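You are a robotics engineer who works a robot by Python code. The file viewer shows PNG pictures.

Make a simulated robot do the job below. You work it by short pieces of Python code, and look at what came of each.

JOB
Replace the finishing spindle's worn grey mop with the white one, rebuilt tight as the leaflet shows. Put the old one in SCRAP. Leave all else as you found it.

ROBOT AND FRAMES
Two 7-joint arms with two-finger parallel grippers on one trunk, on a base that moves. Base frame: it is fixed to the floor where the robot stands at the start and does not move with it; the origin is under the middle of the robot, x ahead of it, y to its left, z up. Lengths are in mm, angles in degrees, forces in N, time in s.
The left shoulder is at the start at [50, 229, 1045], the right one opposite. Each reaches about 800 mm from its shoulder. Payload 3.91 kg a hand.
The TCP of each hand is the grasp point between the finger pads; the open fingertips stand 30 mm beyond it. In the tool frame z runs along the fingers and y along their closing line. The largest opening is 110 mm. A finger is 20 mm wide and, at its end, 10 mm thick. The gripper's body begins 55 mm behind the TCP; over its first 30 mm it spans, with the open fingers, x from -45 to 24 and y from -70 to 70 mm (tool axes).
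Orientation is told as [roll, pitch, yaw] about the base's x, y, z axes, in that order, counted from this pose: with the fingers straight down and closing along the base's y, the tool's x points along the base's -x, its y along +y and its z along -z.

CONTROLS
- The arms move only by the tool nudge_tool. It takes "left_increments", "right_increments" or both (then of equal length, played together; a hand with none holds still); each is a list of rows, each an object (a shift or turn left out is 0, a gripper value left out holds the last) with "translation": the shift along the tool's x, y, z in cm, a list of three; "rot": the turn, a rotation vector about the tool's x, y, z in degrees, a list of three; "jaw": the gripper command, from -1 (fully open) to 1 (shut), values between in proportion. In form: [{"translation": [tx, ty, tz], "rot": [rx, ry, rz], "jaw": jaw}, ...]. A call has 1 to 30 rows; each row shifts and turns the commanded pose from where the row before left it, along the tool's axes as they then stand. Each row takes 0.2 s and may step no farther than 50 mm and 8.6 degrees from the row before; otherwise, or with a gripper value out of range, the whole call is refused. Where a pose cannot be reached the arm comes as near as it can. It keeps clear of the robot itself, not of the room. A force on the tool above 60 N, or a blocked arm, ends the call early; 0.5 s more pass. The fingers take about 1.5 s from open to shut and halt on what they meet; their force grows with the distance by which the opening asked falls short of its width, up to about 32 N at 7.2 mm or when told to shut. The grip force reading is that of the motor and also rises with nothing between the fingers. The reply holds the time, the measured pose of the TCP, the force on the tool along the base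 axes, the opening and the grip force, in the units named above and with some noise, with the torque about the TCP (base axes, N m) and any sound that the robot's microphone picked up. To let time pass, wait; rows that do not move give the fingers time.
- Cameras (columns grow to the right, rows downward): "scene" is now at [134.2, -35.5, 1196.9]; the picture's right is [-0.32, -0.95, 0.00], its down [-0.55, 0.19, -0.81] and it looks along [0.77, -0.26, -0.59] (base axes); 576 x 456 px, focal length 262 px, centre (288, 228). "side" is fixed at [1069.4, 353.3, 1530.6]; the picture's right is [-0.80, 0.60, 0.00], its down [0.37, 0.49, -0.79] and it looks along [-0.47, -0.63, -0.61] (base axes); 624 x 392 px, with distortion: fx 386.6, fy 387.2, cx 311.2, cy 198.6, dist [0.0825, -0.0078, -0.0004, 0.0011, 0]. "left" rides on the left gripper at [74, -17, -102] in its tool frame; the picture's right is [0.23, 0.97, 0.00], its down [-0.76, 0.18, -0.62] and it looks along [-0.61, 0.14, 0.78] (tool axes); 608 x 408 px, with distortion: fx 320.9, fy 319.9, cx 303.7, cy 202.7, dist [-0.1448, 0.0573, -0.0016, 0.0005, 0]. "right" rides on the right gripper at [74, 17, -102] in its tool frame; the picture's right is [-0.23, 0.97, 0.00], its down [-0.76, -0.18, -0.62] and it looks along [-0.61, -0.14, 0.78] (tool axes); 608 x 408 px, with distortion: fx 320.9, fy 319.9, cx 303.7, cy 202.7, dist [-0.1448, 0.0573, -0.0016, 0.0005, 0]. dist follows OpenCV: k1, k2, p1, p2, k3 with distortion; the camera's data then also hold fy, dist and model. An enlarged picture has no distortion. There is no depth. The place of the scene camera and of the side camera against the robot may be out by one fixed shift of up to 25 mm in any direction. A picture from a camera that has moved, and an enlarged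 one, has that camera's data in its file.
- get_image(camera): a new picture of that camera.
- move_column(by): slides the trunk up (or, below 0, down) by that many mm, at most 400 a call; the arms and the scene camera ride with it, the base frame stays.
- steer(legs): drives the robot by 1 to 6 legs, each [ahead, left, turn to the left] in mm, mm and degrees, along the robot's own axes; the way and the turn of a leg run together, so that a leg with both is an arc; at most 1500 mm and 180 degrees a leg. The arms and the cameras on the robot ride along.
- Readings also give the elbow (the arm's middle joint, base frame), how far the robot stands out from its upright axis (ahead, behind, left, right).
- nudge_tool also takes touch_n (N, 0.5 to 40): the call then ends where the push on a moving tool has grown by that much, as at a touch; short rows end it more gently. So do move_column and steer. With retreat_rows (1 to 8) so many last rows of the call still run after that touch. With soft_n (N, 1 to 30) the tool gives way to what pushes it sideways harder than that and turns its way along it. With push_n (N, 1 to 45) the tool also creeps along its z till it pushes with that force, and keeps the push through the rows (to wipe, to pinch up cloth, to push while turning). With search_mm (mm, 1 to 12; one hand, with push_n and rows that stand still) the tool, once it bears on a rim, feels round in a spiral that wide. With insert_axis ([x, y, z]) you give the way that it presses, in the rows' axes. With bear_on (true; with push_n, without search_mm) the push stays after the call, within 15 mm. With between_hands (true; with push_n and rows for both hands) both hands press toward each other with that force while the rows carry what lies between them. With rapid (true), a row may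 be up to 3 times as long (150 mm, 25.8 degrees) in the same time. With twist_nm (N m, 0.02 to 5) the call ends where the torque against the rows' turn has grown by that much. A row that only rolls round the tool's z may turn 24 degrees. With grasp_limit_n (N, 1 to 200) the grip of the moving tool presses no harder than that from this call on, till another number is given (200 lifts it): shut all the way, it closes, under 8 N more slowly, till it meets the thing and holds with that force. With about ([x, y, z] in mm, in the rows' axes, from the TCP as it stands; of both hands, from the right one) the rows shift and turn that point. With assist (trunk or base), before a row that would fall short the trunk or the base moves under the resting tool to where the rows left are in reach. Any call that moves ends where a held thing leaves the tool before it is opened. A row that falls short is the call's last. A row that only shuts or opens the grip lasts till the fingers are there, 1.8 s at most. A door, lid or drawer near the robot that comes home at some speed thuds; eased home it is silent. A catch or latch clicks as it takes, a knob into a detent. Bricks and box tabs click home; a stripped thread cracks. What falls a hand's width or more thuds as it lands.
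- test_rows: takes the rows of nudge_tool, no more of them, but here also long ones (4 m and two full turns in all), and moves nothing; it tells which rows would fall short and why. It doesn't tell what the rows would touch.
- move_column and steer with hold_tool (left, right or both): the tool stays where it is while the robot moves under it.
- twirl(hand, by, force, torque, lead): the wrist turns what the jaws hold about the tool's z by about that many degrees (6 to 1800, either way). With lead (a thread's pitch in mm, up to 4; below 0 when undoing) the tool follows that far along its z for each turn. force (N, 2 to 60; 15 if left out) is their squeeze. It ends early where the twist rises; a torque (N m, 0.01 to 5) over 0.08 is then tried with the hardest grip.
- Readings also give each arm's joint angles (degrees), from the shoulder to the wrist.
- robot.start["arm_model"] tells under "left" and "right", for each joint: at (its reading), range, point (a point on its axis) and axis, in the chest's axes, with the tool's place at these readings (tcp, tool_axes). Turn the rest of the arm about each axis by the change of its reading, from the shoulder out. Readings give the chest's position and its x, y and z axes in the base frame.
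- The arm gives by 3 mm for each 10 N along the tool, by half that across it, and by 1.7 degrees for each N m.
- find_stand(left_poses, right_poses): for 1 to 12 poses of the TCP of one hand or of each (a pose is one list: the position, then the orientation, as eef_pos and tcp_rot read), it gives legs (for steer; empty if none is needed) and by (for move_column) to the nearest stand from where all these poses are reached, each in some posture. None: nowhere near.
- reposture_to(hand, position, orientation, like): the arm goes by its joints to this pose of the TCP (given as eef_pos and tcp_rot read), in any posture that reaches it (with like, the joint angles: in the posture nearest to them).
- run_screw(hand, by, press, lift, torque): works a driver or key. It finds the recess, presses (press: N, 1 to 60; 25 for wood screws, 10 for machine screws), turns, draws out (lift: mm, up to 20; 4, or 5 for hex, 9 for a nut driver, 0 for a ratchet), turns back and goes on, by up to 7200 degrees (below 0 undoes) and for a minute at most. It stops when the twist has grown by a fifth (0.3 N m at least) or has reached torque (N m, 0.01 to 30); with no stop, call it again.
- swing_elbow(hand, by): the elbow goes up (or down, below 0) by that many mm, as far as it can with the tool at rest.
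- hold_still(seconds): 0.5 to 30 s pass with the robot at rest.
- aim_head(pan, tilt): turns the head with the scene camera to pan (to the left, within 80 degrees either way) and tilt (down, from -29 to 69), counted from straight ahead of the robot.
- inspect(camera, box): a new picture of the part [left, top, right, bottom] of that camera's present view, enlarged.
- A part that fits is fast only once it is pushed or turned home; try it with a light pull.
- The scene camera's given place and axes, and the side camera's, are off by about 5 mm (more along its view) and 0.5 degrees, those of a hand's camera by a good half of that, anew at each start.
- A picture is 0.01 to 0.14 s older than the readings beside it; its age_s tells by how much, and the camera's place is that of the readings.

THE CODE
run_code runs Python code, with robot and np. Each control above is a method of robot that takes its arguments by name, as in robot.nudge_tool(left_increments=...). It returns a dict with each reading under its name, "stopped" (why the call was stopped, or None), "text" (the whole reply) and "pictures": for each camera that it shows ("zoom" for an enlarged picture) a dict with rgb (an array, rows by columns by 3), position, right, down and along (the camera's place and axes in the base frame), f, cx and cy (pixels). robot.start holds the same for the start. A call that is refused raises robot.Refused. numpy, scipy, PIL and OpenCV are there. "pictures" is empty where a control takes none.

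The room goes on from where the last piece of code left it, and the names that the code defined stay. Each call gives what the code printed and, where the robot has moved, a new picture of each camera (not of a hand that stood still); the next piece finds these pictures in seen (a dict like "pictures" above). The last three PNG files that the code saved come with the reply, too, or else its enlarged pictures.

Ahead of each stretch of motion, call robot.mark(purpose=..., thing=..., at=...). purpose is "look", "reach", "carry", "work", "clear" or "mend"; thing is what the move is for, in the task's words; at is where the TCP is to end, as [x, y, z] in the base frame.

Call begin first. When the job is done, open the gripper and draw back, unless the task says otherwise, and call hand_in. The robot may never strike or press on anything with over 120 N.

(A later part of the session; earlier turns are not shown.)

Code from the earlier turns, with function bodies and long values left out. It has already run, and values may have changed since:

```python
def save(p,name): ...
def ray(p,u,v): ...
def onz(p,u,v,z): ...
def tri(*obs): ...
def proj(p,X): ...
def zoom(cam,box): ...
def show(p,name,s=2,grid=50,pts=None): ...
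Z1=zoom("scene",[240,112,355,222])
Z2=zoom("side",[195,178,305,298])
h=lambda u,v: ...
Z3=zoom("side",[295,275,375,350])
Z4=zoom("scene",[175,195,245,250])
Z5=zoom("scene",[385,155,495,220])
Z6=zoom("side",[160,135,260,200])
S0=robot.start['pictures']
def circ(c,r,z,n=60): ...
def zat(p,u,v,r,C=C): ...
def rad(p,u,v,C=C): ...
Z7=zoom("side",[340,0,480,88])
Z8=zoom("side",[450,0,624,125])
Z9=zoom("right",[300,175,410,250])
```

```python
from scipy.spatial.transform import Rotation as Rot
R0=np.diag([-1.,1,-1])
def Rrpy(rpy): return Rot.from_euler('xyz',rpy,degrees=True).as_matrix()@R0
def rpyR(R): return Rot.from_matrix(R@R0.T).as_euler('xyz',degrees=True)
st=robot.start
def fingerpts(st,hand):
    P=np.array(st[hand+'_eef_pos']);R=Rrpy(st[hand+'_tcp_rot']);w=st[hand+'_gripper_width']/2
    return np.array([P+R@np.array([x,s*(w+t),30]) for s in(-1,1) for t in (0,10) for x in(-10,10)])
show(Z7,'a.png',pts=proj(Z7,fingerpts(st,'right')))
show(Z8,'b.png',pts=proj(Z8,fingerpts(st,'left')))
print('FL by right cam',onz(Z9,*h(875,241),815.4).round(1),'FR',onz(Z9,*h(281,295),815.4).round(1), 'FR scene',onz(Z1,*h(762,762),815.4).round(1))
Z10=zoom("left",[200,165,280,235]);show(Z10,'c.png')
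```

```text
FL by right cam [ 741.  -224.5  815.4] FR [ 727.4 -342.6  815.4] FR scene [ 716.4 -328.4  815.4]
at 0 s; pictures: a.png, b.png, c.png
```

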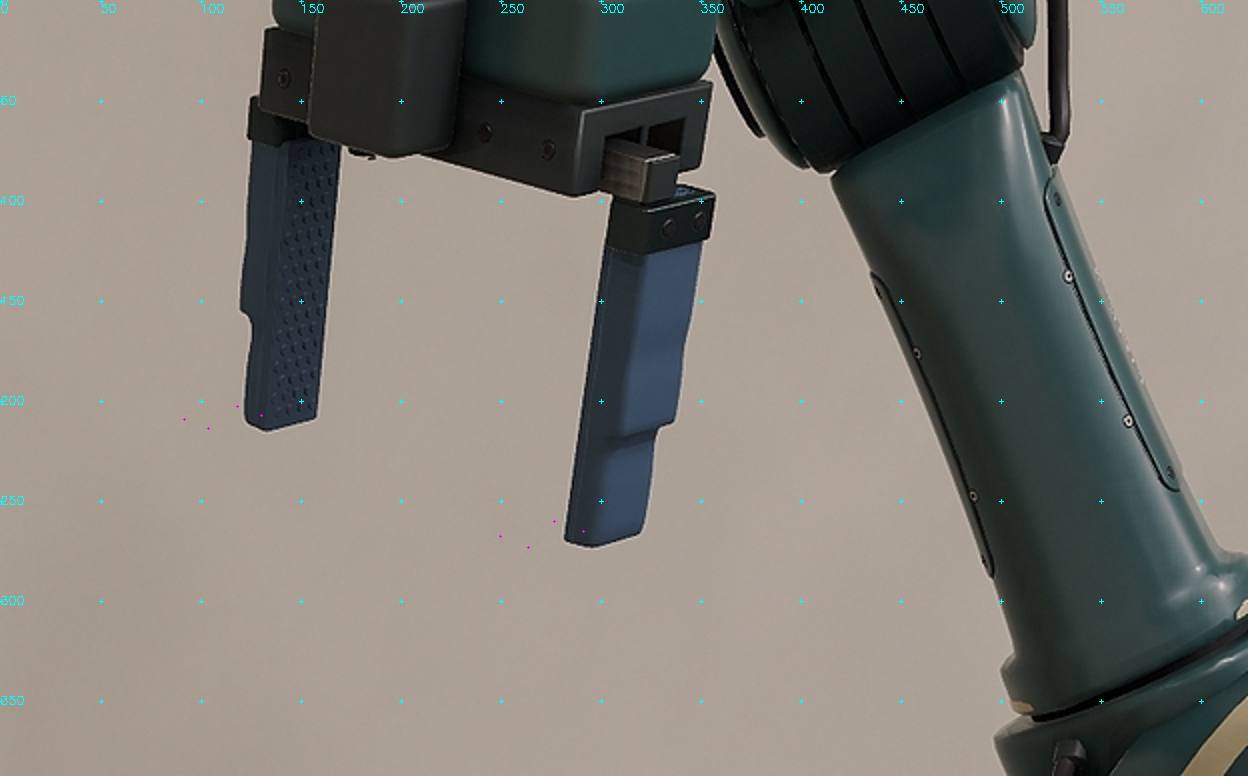

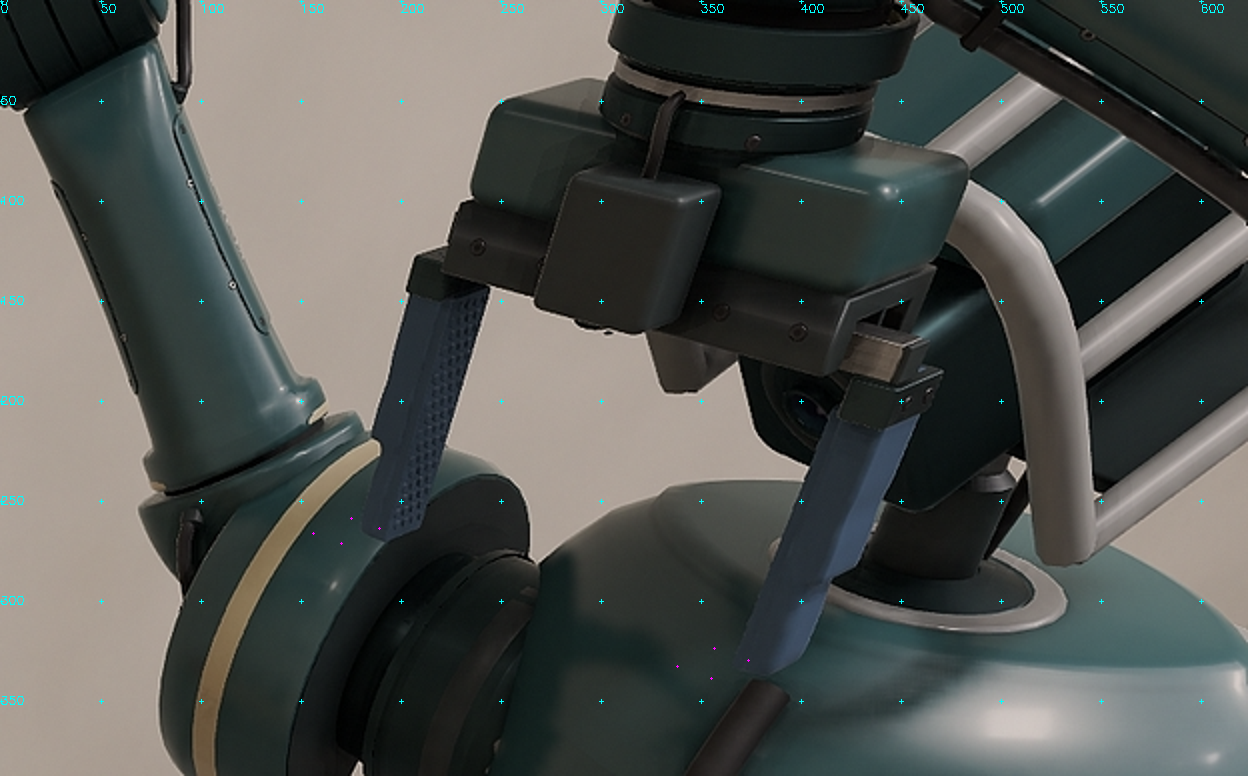

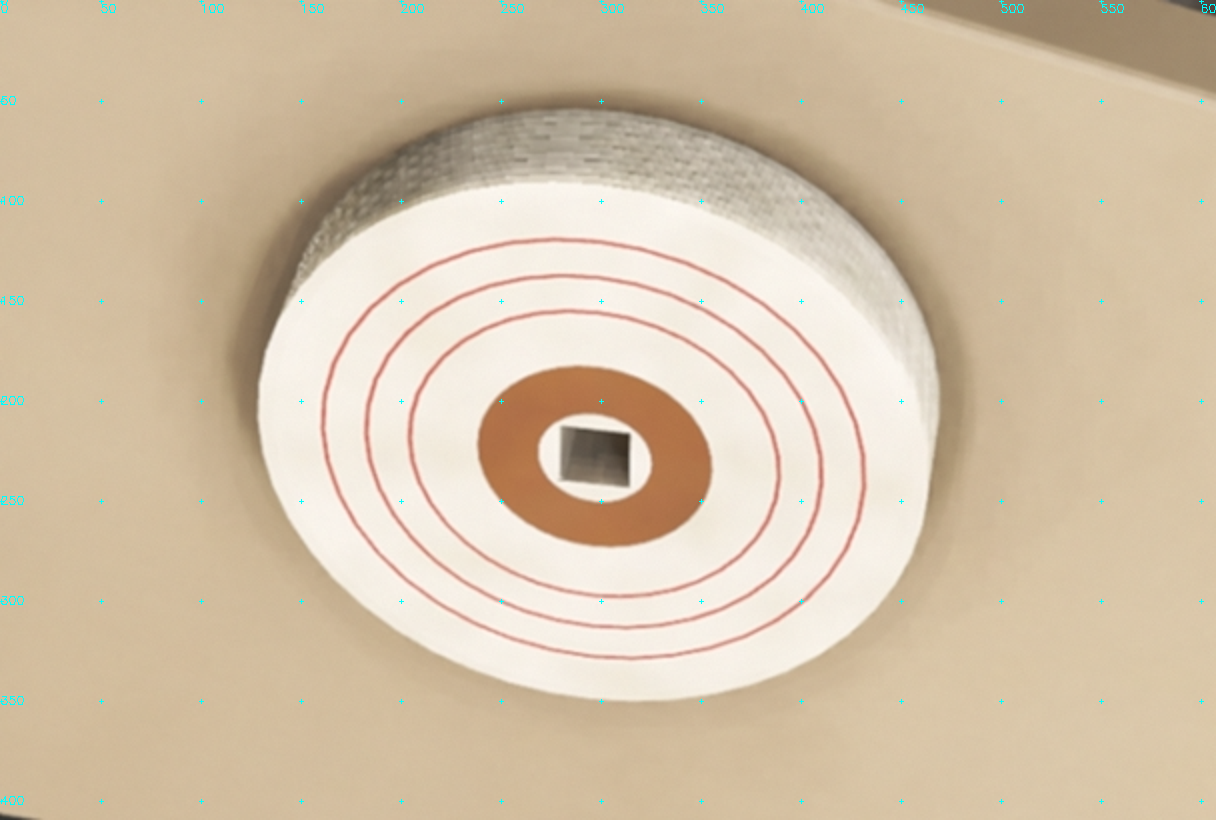

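```python
from scipy.optimize import least_squares
def fc(st,hand,s):
    P=np.array(st[hand+'_eef_pos']);R=Rrpy(st[hand+'_tcp_rot']);w=st[hand+'_gripper_width']/2
    return P+R@np.array([0,s*(w+5),30])
obsS=[(Z7,h(281,421),fc(st,'right',-1)),(Z7,h(604,538),fc(st,'right',1)),(Z8,h(392,534),fc(st,'left',-1)),(Z8,h(770,667),fc(st,'left',1))]
obsH=[(Z9,h(875,241),np.array([731.8,-211,815.4])),(Z9,h(281,295),np.array([717.5,-329.5,815.4])),(Z10,h(595,456),np.array([721.6,-26.7,825.5]))]
def perp(p,uv,X):
    o,d=ray(p,*uv); return (np.eye(3)-np.outer(d,d))@(X-o)
def res(s): return np.concatenate([perp(p,uv,X-s) for p,uv,X in obsS]+[perp(p,uv,X+s) for p,uv,X in obsH])
o=least_squares(res,np.zeros(3));print(o.x.round(1));print(o.fun.reshape(-1,3).round(1))
SH=o.x
# kinematics
AM=robot.start['arm_model']
def fk(hand,q,allpts=False):
    m=AM[hand];R=np.eye(3);t=np.zeros(3);pts=[];axs=[]
    for i in range(7):
        p=np.array(m['point'][i]);a=np.array(m['axis'][i]);a=a/np.linalg.norm(a)
        pts.append(R@p+t);axs.append(R@a)
        Ri=Rot.from_rotvec(a*np.radians(q[i]-m['at'][i])).as_matrix()
        t=t+R@(p-Ri@p);R=R@Ri
    T=R@np.array(m['tcp'])+t;RT=R@np.array(m['tool_axes']).T
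    return (T,RT,np.array(pts),np.array(axs)) if allpts else (T,RT)
for hd in('left','right'):
    T,RT,pts,axs=fk(hd,[0]*7,True);print(hd,T.round(),RT.round(2),pts.round(),axs.round(2))
```

```text
[  8.6 -12.6  -0.7]
[[ 0.8 -0.8  0.1]
 [ 0.4 -0.5 -0. ]
 [-0.9  1.6  0.2]
 [-0.2  0.8 -0.1]
 [-0.7  0.9 -0.5]
 [-1.1  0.5 -0.9]
 [ 1.8 -0.2  1.5]]
left [  50.  229. -800.] [[-1. -0. -0.]
 [-0.  1. -0.]
 [ 0. -0. -1.]] [[  50.  165.    0.]
 [  50.  229.    0.]
 [  50.  229.  -93.]
 [  70.  229. -310.]
 [  50.  229. -406.]
 [  50.  229. -610.]
 [  50.  229. -665.]] [[ 0. -1.  0.]
 [ 1.  0.  0.]
 [ 0.  0.  1.]
 [-0. -1. -0.]
 [ 0.  0.  1.]
 [-0. -1.  0.]
 [ 0.  0.  1.]]
right [  50. -229. -800.] [[-1. -0.  0.]
 [-0.  1.  0.]
 [-0.  0. -1.]] [[  50. -165.    0.]
 [  50. -229.    0.]
 [  50. -229.  -93.]
 [  70. -229. -310.]
 [  50. -229. -406.]
 [  50. -229. -610.]
 [  50. -229. -665.]] [[ 0. -1.  0.]
 [-1.  0. -0.]
 [ 0.  0. -1.]
 [ 0. -1. -0.]
 [ 0.  0. -1.]
 [ 0. -1. -0.]
 [ 0.  0. -1.]]
at 0 s; pictures: none, as the robot has not moved
```

```python
C=np.array([795.0,-289.4]);TH=-6.2;ZT=800.
def Rz(a): return Rot.from_euler('z',a,degrees=True).as_matrix()
def uv(u,v): return C+(Rz(TH)@np.array([u,v,0.]))[:2]
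def jaw(w): return float(np.clip(1-2*w/110.,-1,1))
def pair(D,ztip,psi,d=63.7,tau=3.):
    """poses of both hands; psi=heading (0: hands left/right along base y); d = centre->finger middle at the tips"""
    out={}
    for hd,s in(('left',1),('right',-1)):
        n=Rz(psi)@np.array([0,s,0.]); t=np.radians(tau)
        z=-np.cos(t)*np.array([0,0,1.])-np.sin(t)*n
        x=np.cos(t)*n-np.sin(t)*np.array([0,0,1.])
        R=np.stack([x,np.cross(z,x),z],1)
        out[hd]=(np.array([D[0],D[1],ztip])+n*d-30*z,R)
    return out
def row(P0,Ra,P1,Rb,j=None):
    r={'translation':[float(v) for v in Ra.T@(P1-P0)/10],'rot':[float(v) for v in Rot.from_matrix(Ra.T@Rb).as_rotvec(degrees=True)]}
    if j is not None:r['jaw']=float(j)
    return r
def cur(st,hd): return np.array(st[hd+'_eef_pos']),Rrpy(st[hd+'_tcp_rot'])
def rows_through(start,poses):
    out=[];P,R=start
    for P1,R1 in poses: out.append(row(P,R,P1,R1));P,R=P1,R1
    return out
# virtual stand: robot frame = present frame
def vt(seq):
    r=robot.test_rows(left_increments=rows_through(cur(st,'left'),[s['left'] for s in seq]),right_increments=rows_through(cur(st,'right'),[s['right'] for s in seq]))
    return r
dz=200
seq=[pair((440,90),1040-dz,0,d=120),pair((440,90),970-dz,0),pair((440,90),1070-dz,0),pair((440,90),860-dz,0)]
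r=vt(seq);print(r['text']);print({k:v for k,v in r.items() if k not in('text',)})
```

```text
left hand would fall short: row 1, 2, 3, 4 (row 1: joint 6, 7 at its end (1 is at the shoulder); short by 130.0 mm and 27.0 degrees; another posture of the arm reaches the last pose; with assist the robot looks for a place from which the rows are in reach)
right hand would fall short: row 1, 2, 3, 4 (row 1: joint 1, 7 at its end (1 is at the shoulder); short by 148.0 mm and 29.0 degrees; another posture of the arm reaches the last pose; with assist the robot looks for a place from which the rows are in reach)
{'stopped': None, 'left hand would fall short': 'row 1, 2, 3, 4 (row 1: joint 6, 7 at its end (1 is at the shoulder); short by 130.0 mm and 27.0 degrees; another posture of the arm reaches the last pose; with assist the robot looks for a place from which the rows are in reach)', 'right hand would fall short': 'row 1, 2, 3, 4 (row 1: joint 1, 7 at its end (1 is at the shoulder); short by 148.0 mm and 29.0 degrees; another posture of the arm reaches the last pose; with assist the robot looks for a place from which the rows are in reach)', 'pictures': {}}
at 0 s; pictures: scene, side
```

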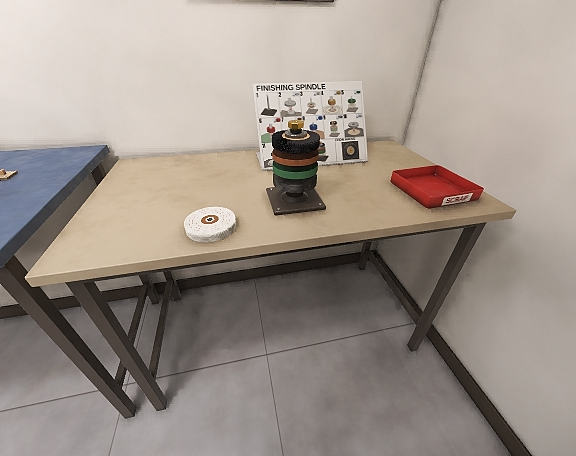

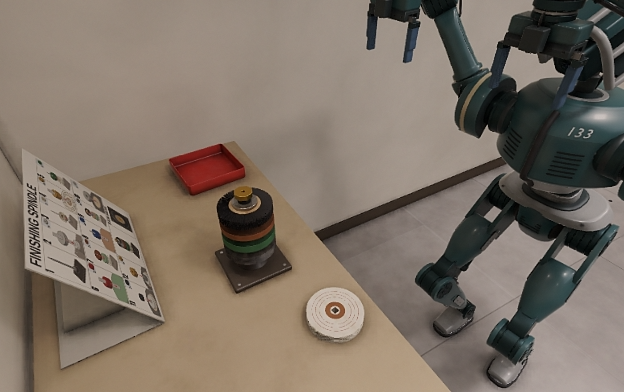

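```python
def jac(hand,q):
    T,R,pts,axs=fk(hand,q,True)
    J=np.zeros((6,7))
    for i in range(7): J[:3,i]=np.cross(axs[i],T-pts[i]);J[3:,i]=axs[i]*200
    return T,R,J,pts
LIM={hd:np.array(AM[hd]['range']) for hd in AM}
def ik(hand,P,R,q0,iters=80,ns=0.0):
    q=np.array(q0,float);lo,hi=LIM[hand].T
    for k in range(iters):
        T,RT,J,pts=jac(hand,q)
        e=np.concatenate([P-T,200*Rot.from_matrix(R@RT.T).as_rotvec()])
        if np.linalg.norm(e)<0.05 and (ns==0 or k>iters-2):break
        n=np.linalg.norm(e)
        if n>80:e=e*80/n
        free=np.ones(7)
        for _ in range(3):
            Jf=J*free;Jp=Jf.T@np.linalg.inv(Jf@Jf.T+25*np.eye(6));dq=np.degrees(Jp@e)
            if ns and k<iters-8:
                x=(q-(lo+hi)/2)/((hi-lo)/2);g=-ns*x**5*free;dq+=(np.eye(7)-Jp@Jf)@g
            bad=((q+dq>hi)|(q+dq<lo))&(free>0)
            if not bad.any():break
            free[bad]=0
        q=np.clip(q+dq,lo,hi)
    T,RT,J,pts=jac(hand,q)
    return q,np.linalg.norm(np.concatenate([P-T,200*Rot.from_matrix(R@RT.T).as_rotvec()])),pts
rng=np.random.default_rng(0)
def sols(hand,P,R,n=25):
    out=[]
    for i in range(n):
        q,e,pts=ik(hand,P,R,rng.uniform(*LIM[hand].T),ns=15,iters=70)
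        if e<1 and not any(np.abs(q-o[0]).max()<20 for o in out): out.append((q,pts[3]))
    return out
ch=np.array([0,0,1245.])
pp=pair((440,90),970,0)
for hd in pp:
    print(hd)
    for q,el in sols(hd,pp[hd][0]-ch,pp[hd][1]): print(q.round(),el.round())
print('nut grip, default orientation')
for hd in pp:
    print(hd)
    for q,el in sols(hd,np.array([440,90,1045.])-ch,R0): print(q.round(),el.round())
```

```text
left
[ 83.  43. -91. 106.  85. -83. -26.] [290. 424. -30.]
[ 87.  42. -97. 106. -93.  80. 154.] [292. 423. -13.]
right
[ 86.  12. -95.  89. -93.  81. 168.] [ 357. -272.  -24.]
[ 86.  12. -95.  89.  87. -81. -12.] [ 357. -272.  -22.]
nut grip, default orientation
left
[  97.   30. -100.  102.  -86.   82. -108.] [327. 366.  30.]
[ 94.  30. -96. 102.  92. -85.  72.] [327. 368.  15.]
right
[  96.   -2.  -99.   76.  -82.   82. -102.] [ 358. -197.   28.]
[ 92.  -2. -95.  76.  93. -86.  78.] [ 359. -199.   10.]
at 0 s; pictures: none, as the robot has not moved
```

```python
QN={'left':np.array([70,30,-80,95,85,-80,-20.]),'right':np.array([70,30,-80,95,85,-80,-20.])}
for cz in (1180,1245):
  for zt in (803,1050):
    print('chest',cz,'tip',zt)
    for a in (500,440,380,320):
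        s=''
        for l in (300,240,180,120,60,0):
            pp=pair((a,l),zt,0);m=[]
            for hd in pp:
                q,e,pts=ik(hd,pp[hd][0]-[0,0,cz],pp[hd][1],QN[hd],ns=15,iters=40)
                m.append(-1 if e>1 else np.minimum(q-LIM[hd][:,0],LIM[hd][:,1]-q).min())
            s+='%4d'%min(m)
        print(a,s)
Zn=zoom("side",[232,180,256,204]);show(Zn,'a.png')
```

```text
chest 1180 tip 803
500   -1  -1   9  22  33  36
440   -1   2  16  27  36  36
380   -1   7  19  30  32  35
320   -1   8  18  18  20  25
chest 1180 tip 1050
500   -1  -1  12  22  23  24
440   -1   5  17  22  24  25
380   -1   8  19  23  25  27
320   -1   9  12  12  15  20
chest 1245 tip 803
500   -1  -1   2  18  29  39
440   -1  -1  13  25  36  39
380   -1   5  17  29  37  38
320   -1   8  19  26  29  33
chest 1245 tip 1050
500   -1  -1  13  25  27  27
440   -1   5  18  27  28  29
380   -1   8  20  22  24  29
320   -1   9   9   9  12  17
at 0 s; pictures: a.png
```

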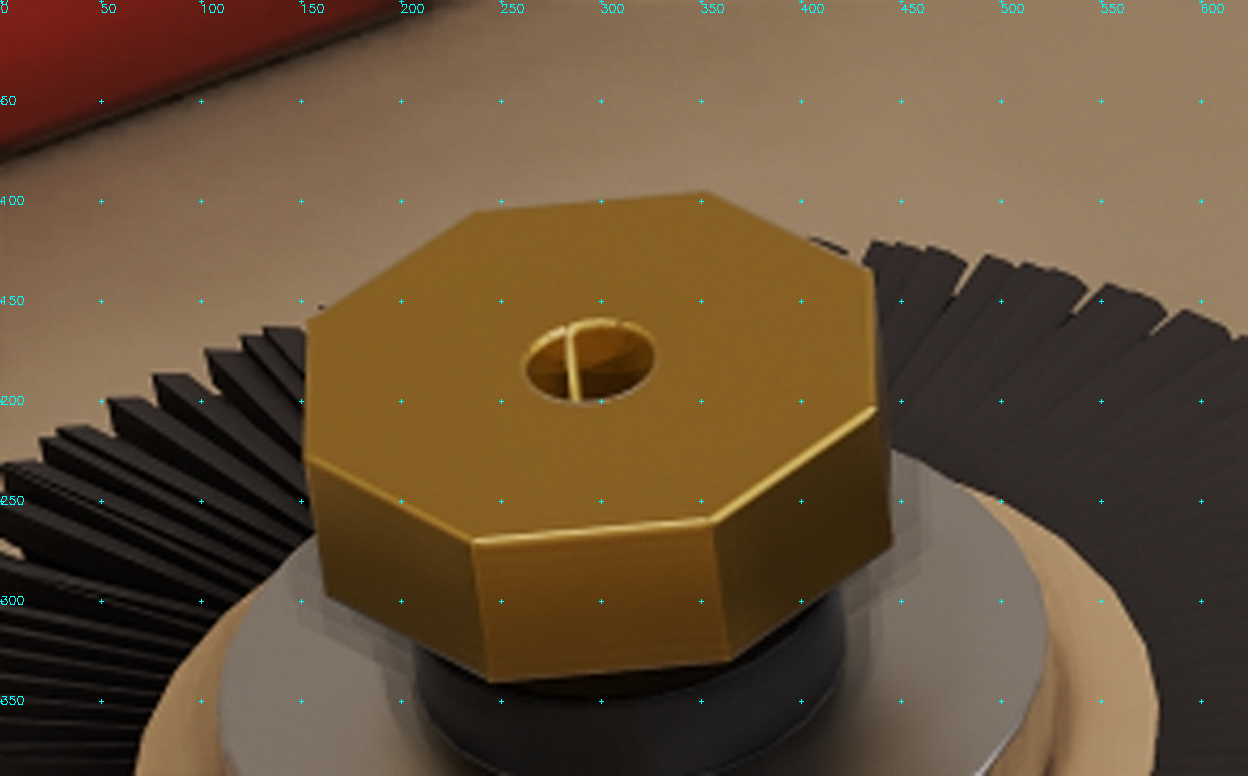

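```python
V=np.array([onz(Zn,*h(u,v),1026.5) for u,v in [(308,320),(476,211),(708,191),(872,268),(876,407),(711,521),(474,541),(306,456)]])
c=V.mean(0);print(c,np.linalg.norm(V-c,axis=1).round(1));ang=np.degrees(np.arctan2((V-c)[:,1],(V-c)[:,0]));print(((ang-22.5)%45).round(1))
STAND=uv(-440,-105);print(STAND)
def brief(r,hands=('left','right')):
    print('t',r.get('time_s'),'stopped:',r['stopped'])
    for hd in hands: print(' ',hd,r[hd+'_eef_pos'],r[hd+'_tcp_rot'],'F',r[hd+'_wrist_force'],'M',r[hd+'_moment'],'w',r[hd+'_gripper_width'],'g',r[hd+'_grip_force'],'q',r[hd+'_joint angles'],'el',r[hd+'_elbow'])
    print('  chest',r['chest position'],'base',r['robot x, y, heading'],'out',r['stands out'])
    known={'time_s','stopped','text','pictures','chest position','chest axes','robot x, y, heading','stands out','head pan, tilt','trunk travel left (down, up)'}
    ex={k:v for k,v in r.items() if k not in known and not any(k==hd+s for hd in('left','right') for s in('_eef_pos','_tcp_rot','_wrist_force','_moment','_gripper_width','_grip_force','_joint angles','_elbow'))}
    if ex:print('  extra',ex)
    kl=[l for l in r['text'].split('\n') if l.split(':')[0] not in r]
    if kl:print('  text',kl)
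robot.mark(purpose="reach",thing="spindle nut",at=[795,-289,1046])
st=robot.move_column(by=170);brief(st)
```

```text
[ 786.91121332 -275.64271354 1026.5       ] [20.7 20.4 20.6 20.8 20.6 20.5 20.5 20.7]
[17.3 16.7 16.  17.3 16.8 16.4 16.5 16.4]
[ 346.2336435  -346.26613471]
t 2.6 stopped: None
  left [353.3, 18.3, 1426.2] [-0.1, 0.0, -0.1] F [-0.1, -0.5, -0.2] M [0.0, 0.0, -0.03] w 109.6 g 0.0 q [147.4, 7.3, -97.8, 61.6, -37.4, 115.2, -117.3] el [221.4, 248.2, 1475.9]
  right [368.5, -309.1, 1424.9] [0.1, -0.1, 0.0] F [-0.5, 0.3, 0.0] M [0.02, 0.01, -0.01] w 110.3 g 0.2 q [-10.7, 146.7, 37.5, 71.9, -36.8, 115.1, -159.7] el [119.3, -390.6, 1471.1]
  chest [0.4, -0.1, 1213.6] base [0.8, 2.6, -0.2] out [413.0, 295.0, 315.0, 460.0]
at 3 s; pictures: scene, right, left, side
```

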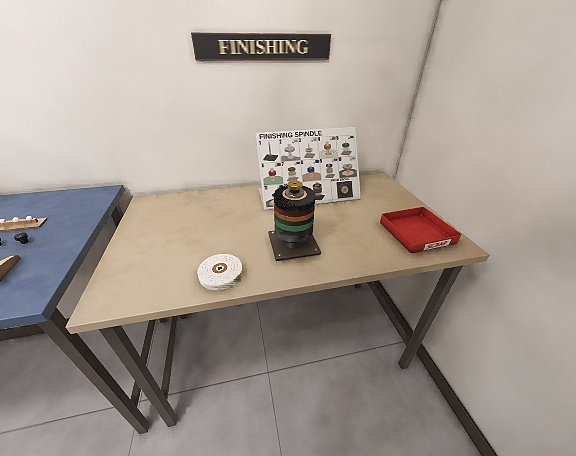

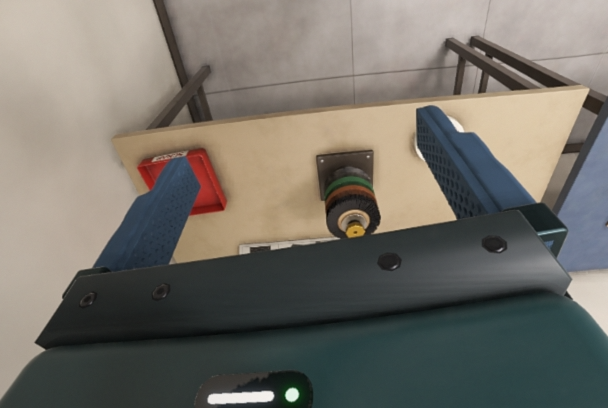

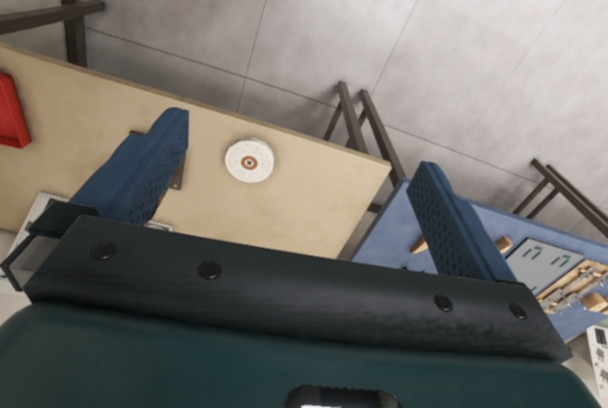

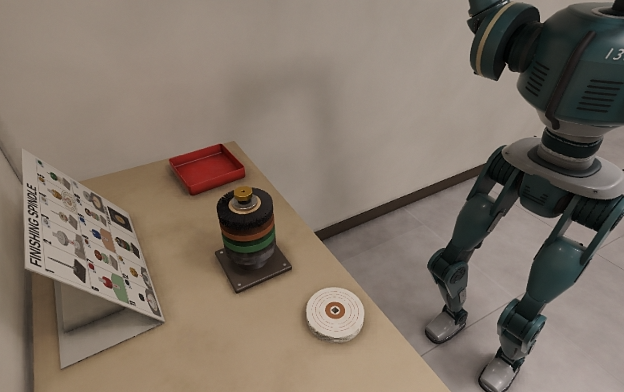

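```python
ch=np.array(st['chest position'])
Pr=np.array([410,-130,1100.]);Rr=pair((0,0),0,0)['right'][1]
q,e,pts=ik('right',Pr-ch,Rr,[55,25,-70,100,80,-75,-20],ns=5);print(q.round(),e,pts[3]+ch)
robot.mark(purpose="reach",thing="spindle stack (right hand ready beside it)",at=Pr.tolist())
try:
    st=robot.reposture_to(hand="right",position=Pr.tolist(),orientation=rpyR(Rr).tolist(),like=q.tolist());brief(st)
except robot.Refused as ex: print('refused',ex)
```

```text
[103.  41. -91. 111. 103. -90. -19.] 3.2379914635690595e-13 [ 292.49848924 -415.87213958 1268.55218893]
t 9.4 stopped: None
  left [352.9, 18.4, 1426.7] [0.0, 0.0, -0.1] F [0.3, 0.2, -0.7] M [-0.04, 0.0, -0.01] w 109.6 g 0.1 q [147.0, 7.6, -97.3, 62.2, -37.8, 115.0, -116.8] el [220.7, 250.3, 1473.8]
  right [408.6, -129.1, 1100.0] [0.0, -2.9, 90.1] F [-0.6, -0.4, -0.1] M [-0.02, 0.02, 0.01] w 110.3 g 0.1 q [103.1, 40.5, -92.0, 111.1, 102.5, -89.8, -19.4] el [288.6, -412.9, 1272.3]
  chest [0.7, 0.4, 1217.6] base [0.8, 2.6, -0.2] out [480.0, 295.0, 317.0, 474.0]
at 9 s; pictures: scene, right, side
```

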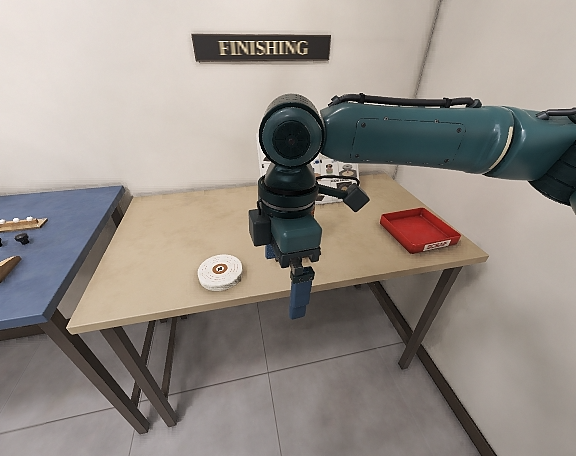

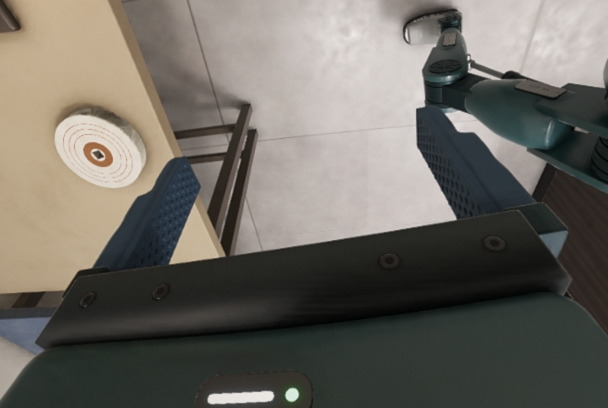

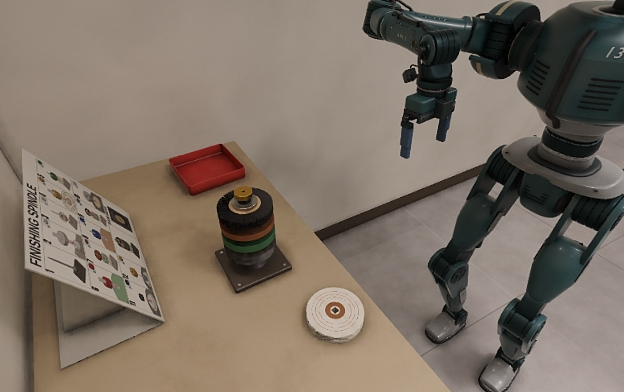

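```python
CAL=[]  # calibration pictures of fingertips
Za=zoom("side",[385,105,465,165]);CAL.append((Za,dict(st)))
Pl=np.array([440,105,1100.]);Rl=Rrpy([0,0,-22.1])
q,e,pts=ik('left',Pl-ch,Rl,[90,25,-90,100,90,-85,50],ns=5);print(q.round(),e,pts[3]+ch)
robot.mark(purpose="reach",thing="spindle nut",at=[795,-289,1046])
try:
    st=robot.reposture_to(hand="left",position=Pl.tolist(),orientation=rpyR(Rl).tolist(),like=q.tolist());brief(st)
except robot.Refused as ex: print('refused',ex)
```

```text
[106.  32. -96. 102. 103. -90.  47.] 1.8831239285765625e-13 [ 313.51988964  377.81757091 1284.93541331]
t 14.6 stopped: None
  left [440.2, 105.9, 1100.0] [0.0, 0.1, -22.4] F [-0.4, 1.0, 0.1] M [0.0, 0.01, 0.0] w 109.6 g 0.1 q [103.0, 32.4, -92.9, 101.8, 101.6, -91.8, 47.0] el [318.3, 376.2, 1278.6]
  right [408.4, -129.1, 1099.8] [-0.1, -3.0, 90.1] F [0.3, -0.2, 0.4] M [-0.01, -0.03, 0.03] w 110.3 g 0.0 q [103.1, 40.6, -92.0, 111.2, 102.5, -89.8, -19.4] el [292.3, -413.1, 1273.4]
  chest [0.7, 0.3, 1217.3] base [0.8, 2.6, -0.2] out [488.0, 295.0, 437.0, 474.0]
at 15 s; pictures: scene, left, side, 028_zoom.png
```

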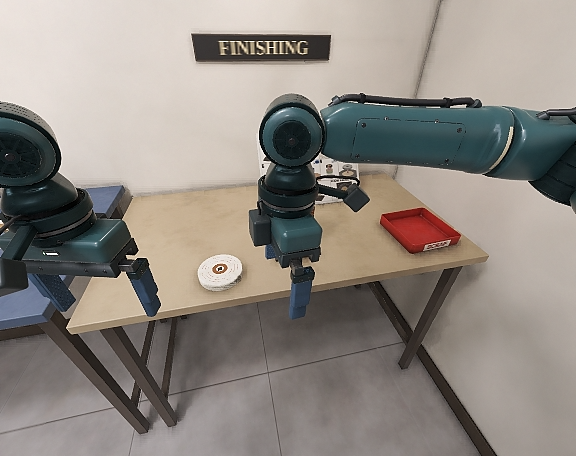

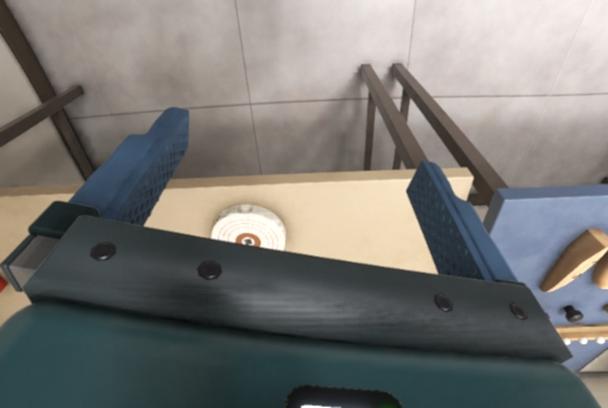

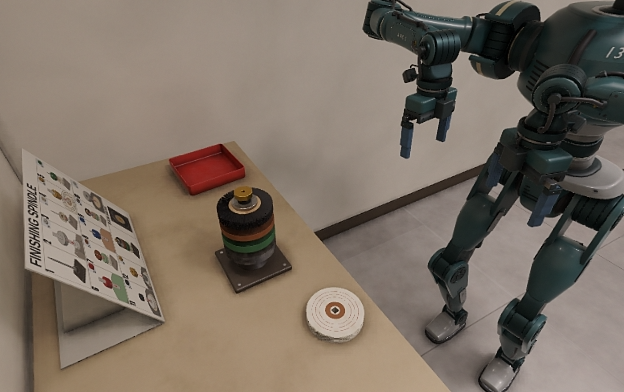

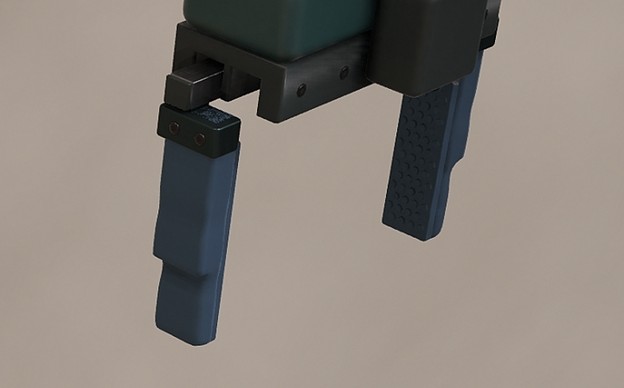

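```python
for tau in (0,3,8):
    seq=[pair((440,105),1060,0,d=75,tau=tau),pair((440,105),970,0,d=60,tau=tau),pair((440,105),1060,0,d=60,tau=tau),pair((465,-140),1060,0,d=60,tau=tau),pair((465,-140),803,0,d=60,tau=tau),pair((320,-170),900,0,d=60,tau=tau),pair((320,-170),803,0,d=60,tau=tau),pair((318,-23),900,0,d=60,tau=tau),pair((318,-23),803,20,d=60,tau=tau),pair((318,-23),1060,20,d=60,tau=tau),pair((440,105),1060,0,d=60,tau=tau),pair((440,105),860,0,d=60,tau=tau)]
    print(tau,vt(seq)['text'])
```

```text
0 every row is in reach
3 every row is in reach
8 every row is in reach
at 15 s; pictures: scene, side
```

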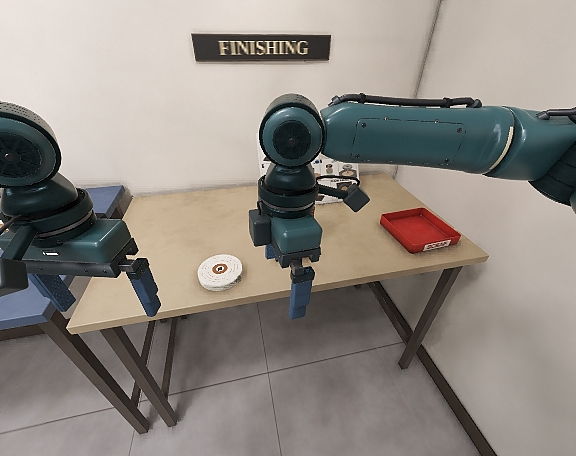

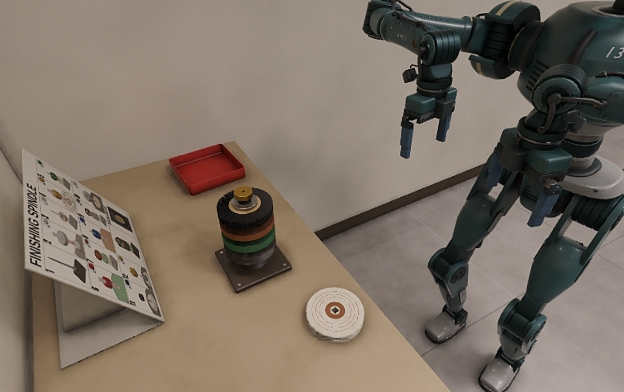

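```python
robot.mark(purpose="reach",thing="spindle nut",at=[795,-289,1100])
st=robot.steer(legs=[[360,-330,-6.0]]);brief(st)
st=robot.aim_head(pan=4,tilt=54);brief(st,())
```

```text
t 18.3 stopped: None
  left [783.2, -293.6, 1099.5] [0.0, 0.1, -28.7] F [0.4, -0.4, 0.1] M [-0.01, 0.0, 0.01] w 109.6 g 0.0 q [103.0, 32.4, -92.9, 101.8, 101.5, -91.8, 46.9] el [688.6, -10.1, 1274.7]
  right [726.9, -524.3, 1100.1] [-0.1, -2.9, 83.8] F [-0.1, -0.5, 0.0] M [-0.01, 0.0, -0.02] w 110.3 g 0.1 q [103.1, 40.6, -92.0, 111.2, 102.6, -89.8, -19.4] el [578.4, -796.8, 1271.0]
  chest [334.7, -349.9, 1215.8] base [341.5, -352.6, -6.4] out [488.0, 295.0, 437.0, 474.0]
t 19.5 stopped: None
  chest [334.0, -350.6, 1216.4] base [341.8, -352.9, -6.4] out [488.0, 295.0, 437.0, 474.0]
at 20 s; pictures: scene, right, left, side
```

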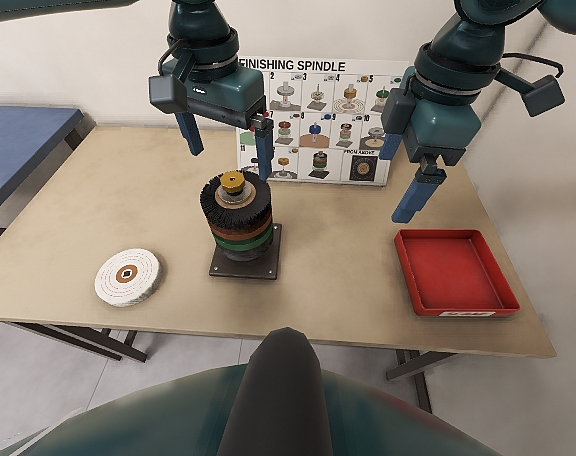

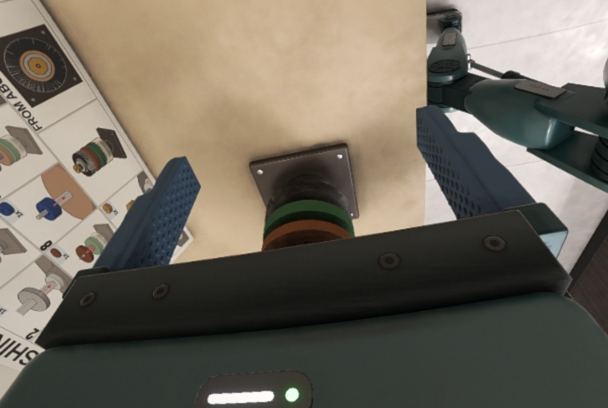

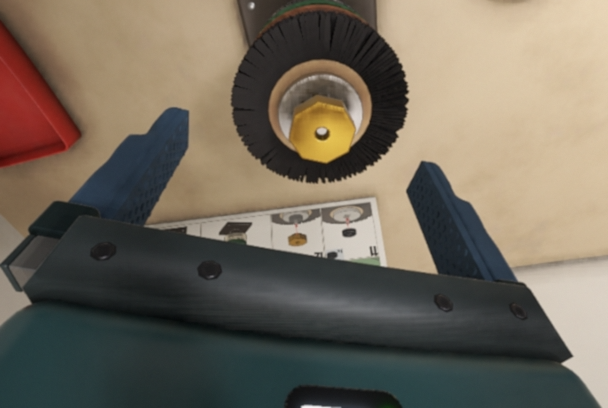

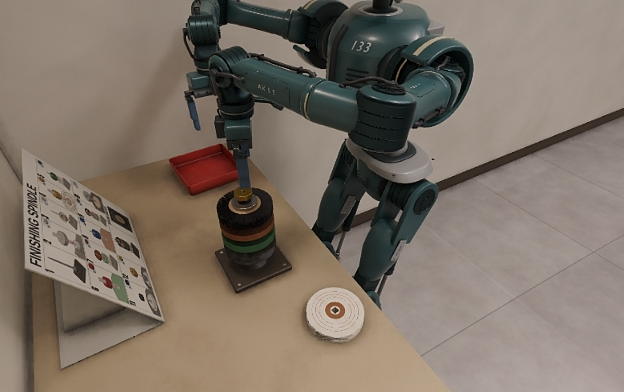

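```python
def shifted(p,s):
    p=dict(p);p['position']=np.array(p['position'])+s;return p
A1=zoom("scene",[175,125,295,215]);A2=zoom("side",[185,110,290,215]);A3=zoom("left",[150,70,460,230])
nutc=[C[0],C[1],1025.8]
show(A1,'a.png',pts=proj(shifted(A1,SH),np.vstack([fingerpts(st,'left'),nutc])))
show(A2,'b.png',pts=proj(shifted(A2,SH),np.vstack([fingerpts(st,'left'),fingerpts(st,'right'),nutc])))
show(A3,'c.png',pts=proj(A3,np.vstack([fingerpts(st,'left'),nutc])))
stA=dict(st)
```

```text
at 20 s; pictures: a.png, b.png, c.png
```

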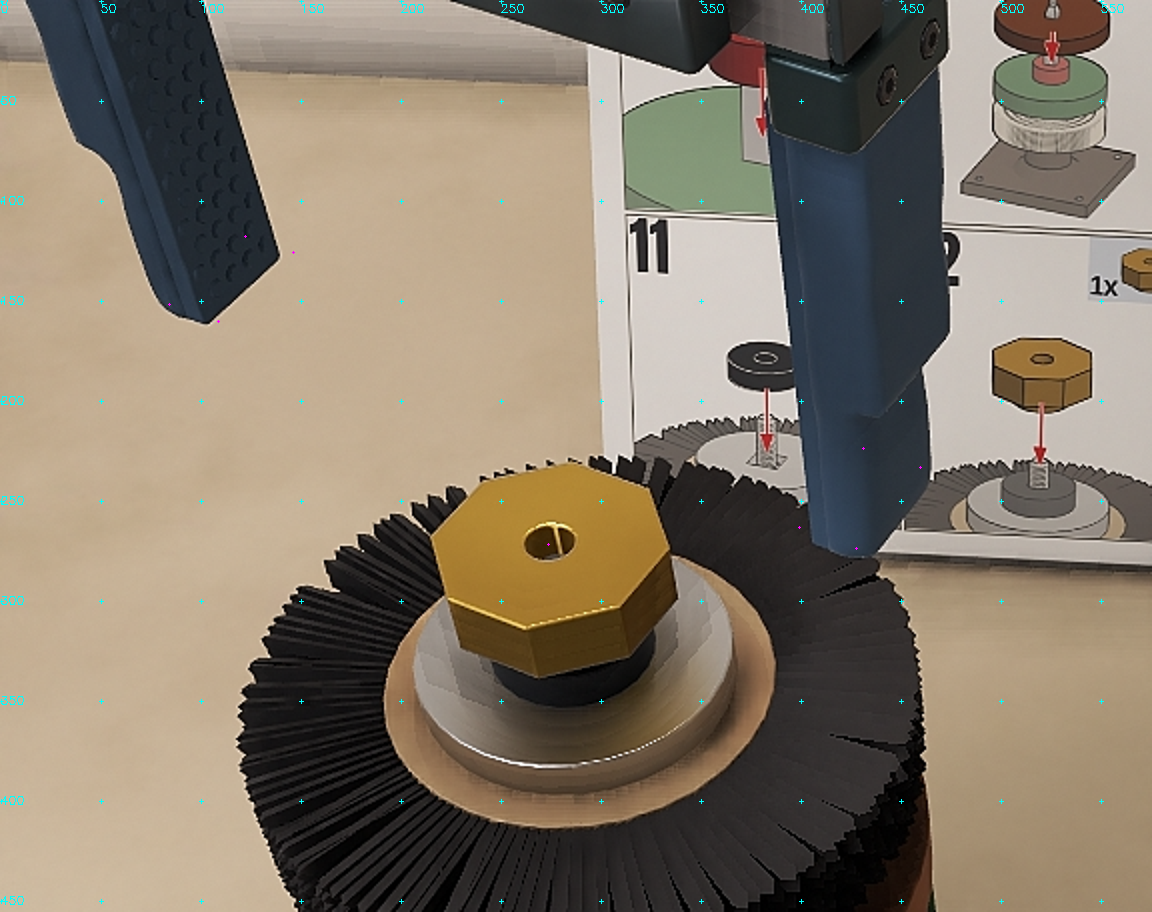

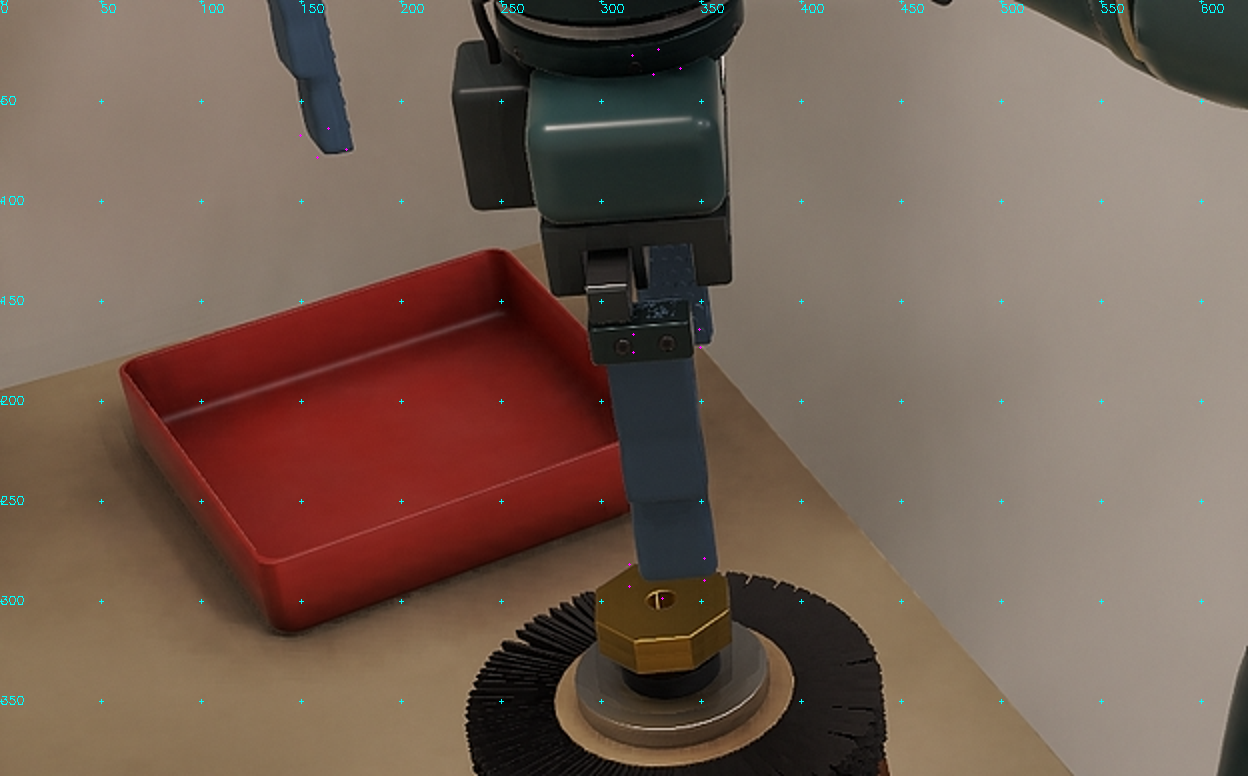

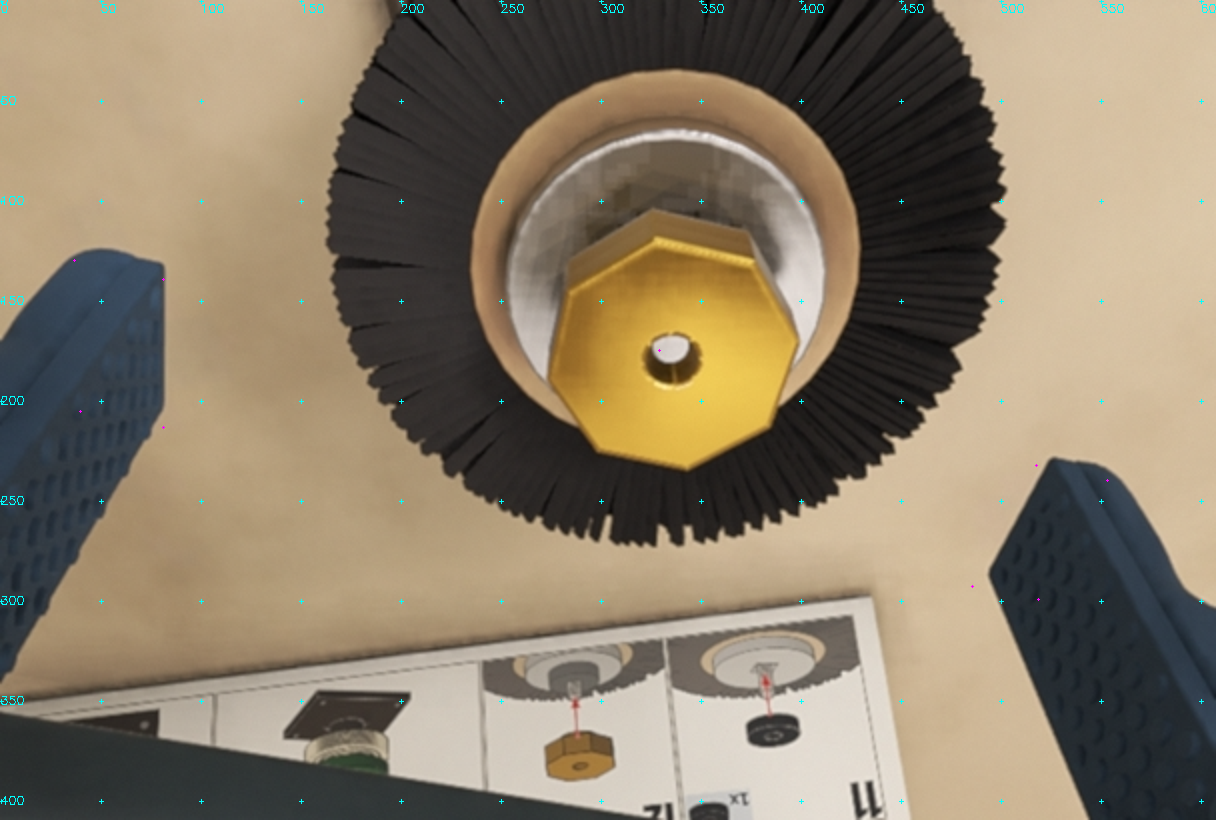

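```python
def camshift(p,obs):
    # translation of camera (perp to view) that puts known points on their observed pixels
    o=least_squares(lambda s:np.concatenate([perp(shifted(p,s),uv_,X) for uv_,X in obs]+[0.05*(s-s0)]),s0.copy()); return o.x,o.fun[:-3].reshape(-1,3).round(1)
fp=fingerpts(stA,'left') # s=-1: 0,1 inner (x=-10,+10); s=+1: 4,5
s0=SH.copy();s1,r1=camshift(A1,[(h(243,291),(fp[4]+fp[5])/2),(h(873,502),fp[:4].mean(0))]);print(s1.round(1),r1)
s2,r2=camshift(A2,[(h(678,571),fp[4:].mean(0))]);print(s2.round(1),r2)
s0=np.zeros(3);s3,r3=camshift(A3,[(h(164,264),fp[1]),(h(164,408),fp[0]),(h(1053,458),fp[5]),(h(988,574),fp[4])]);print(s3.round(1),r3)
print(tri((shifted(A1,s1),*h(550,541)),(shifted(A2,s2),*h(660,600)),(shifted(A3,s3),*h(671,360))))
print(tri((shifted(A1,SH),*h(550,541)),(shifted(A2,SH),*h(660,600)),(A3,*h(671,360))))
```

```text
[ 20.5 -10.2  -9.6] [[ 0.4 -0.4  0.4]
 [-0.4  0.4 -0.4]]
[ 11.3 -13.8  -0.7] [[ 0. -0.  0.]]
[ 2.3 -1.9 -1.5] [[-0.2  0.2 -0.2]
 [ 0.6 -0.2  0.3]
 [-0.6  0.2 -0.3]
 [ 0.2 -0.2  0.1]]
(array([ 798.6, -289.8, 1025.8]), [0.3, 0.2, 0.1])
(array([ 796.5, -288.7, 1025.8]), [1.0, 0.5, 1.0])
at 20 s; pictures: none, as the robot has not moved
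```

```python
C=np.array([798.0,-289.6])
from scipy.spatial.transform import Slerp
def interp(a,b,n):
    (P0,Ra),(P1,Rb)=a,b;rv=Rot.from_matrix(Ra.T@Rb).as_rotvec()
    return [(P0+(P1-P0)*t,Ra@Rot.from_rotvec(rv*t).as_matrix()) for t in np.arange(1,n+1)/n]
def nsteps(a,b,step,astep=7.5):
    return max(1,int(np.ceil(max(np.linalg.norm(a[0]-b[0])/step,np.degrees(Rot.from_matrix(a[1].T@b[1]).magnitude())/astep)-1e-6)))
def plan(ways,start=None):
    """ways: list of dicts {hand:(P,R), 'step':mm per row, 'w':{hand:width}, 'n':rows}"""
    hands=[hd for hd in('left','right') if any(hd in w for w in ways)]
    now={hd:(start[hd] if start and hd in start else cur(st,hd)) for hd in hands};rows={hd:[] for hd in hands}
    for w in ways:
        n=w.get('n') or max(nsteps(now[hd],w.get(hd,now[hd]),w.get('step',30)) for hd in hands)
        for hd in hands:
            tgt=w.get(hd,now[hd]);rr=rows_through(now[hd],interp(now[hd],tgt,n))
            if hd in w.get('w',{}): rr[0]['jaw']=jaw(w['w'][hd])
            rows[hd]+=rr;now[hd]=tgt
    return {hd+'_increments':rows[hd] for hd in hands}
def go(ways,start=None,quiet=False,**kw):
    global st
    a=plan(ways,start)
    t=robot.test_rows(**a)
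    if 'every row is in reach' not in t['text']: print('NOT MOVED',t['text']);raise RuntimeError('unreachable')
    st=robot.nudge_tool(**a,**kw)
    if not quiet: brief(st,[k.split('_')[0] for k in a])
    return st
RN=Rrpy([0,0,-28.3])
robot.mark(purpose="reach",thing="spindle nut",at=[798,-289.6,1040.5])
go([{'left':(np.array([*C,1072.]),RN),'w':{'left':54},'step':10},{'left':(np.array([*C,1040.5]),RN),'step':8}]);
```

```text
t 21.5 stopped: None
  left [796.5, -287.1, 1040.1] [0.0, 0.0, -28.2] F [-0.5, 0.0, 0.4] M [0.02, 0.0, 0.01] w 54.6 g 0.0 q [96.6, 33.3, -96.0, 101.1, 95.0, -86.7, 45.5] el [691.8, -9.4, 1247.4]
  chest [334.0, -350.6, 1216.4] base [341.8, -352.9, -6.4] out [500.0, 295.0, 444.0, 474.0]
  extra {"left joints allow a turn about the tool's z of": [210.0, -130.0]}
at 22 s; pictures: scene, left, side
```

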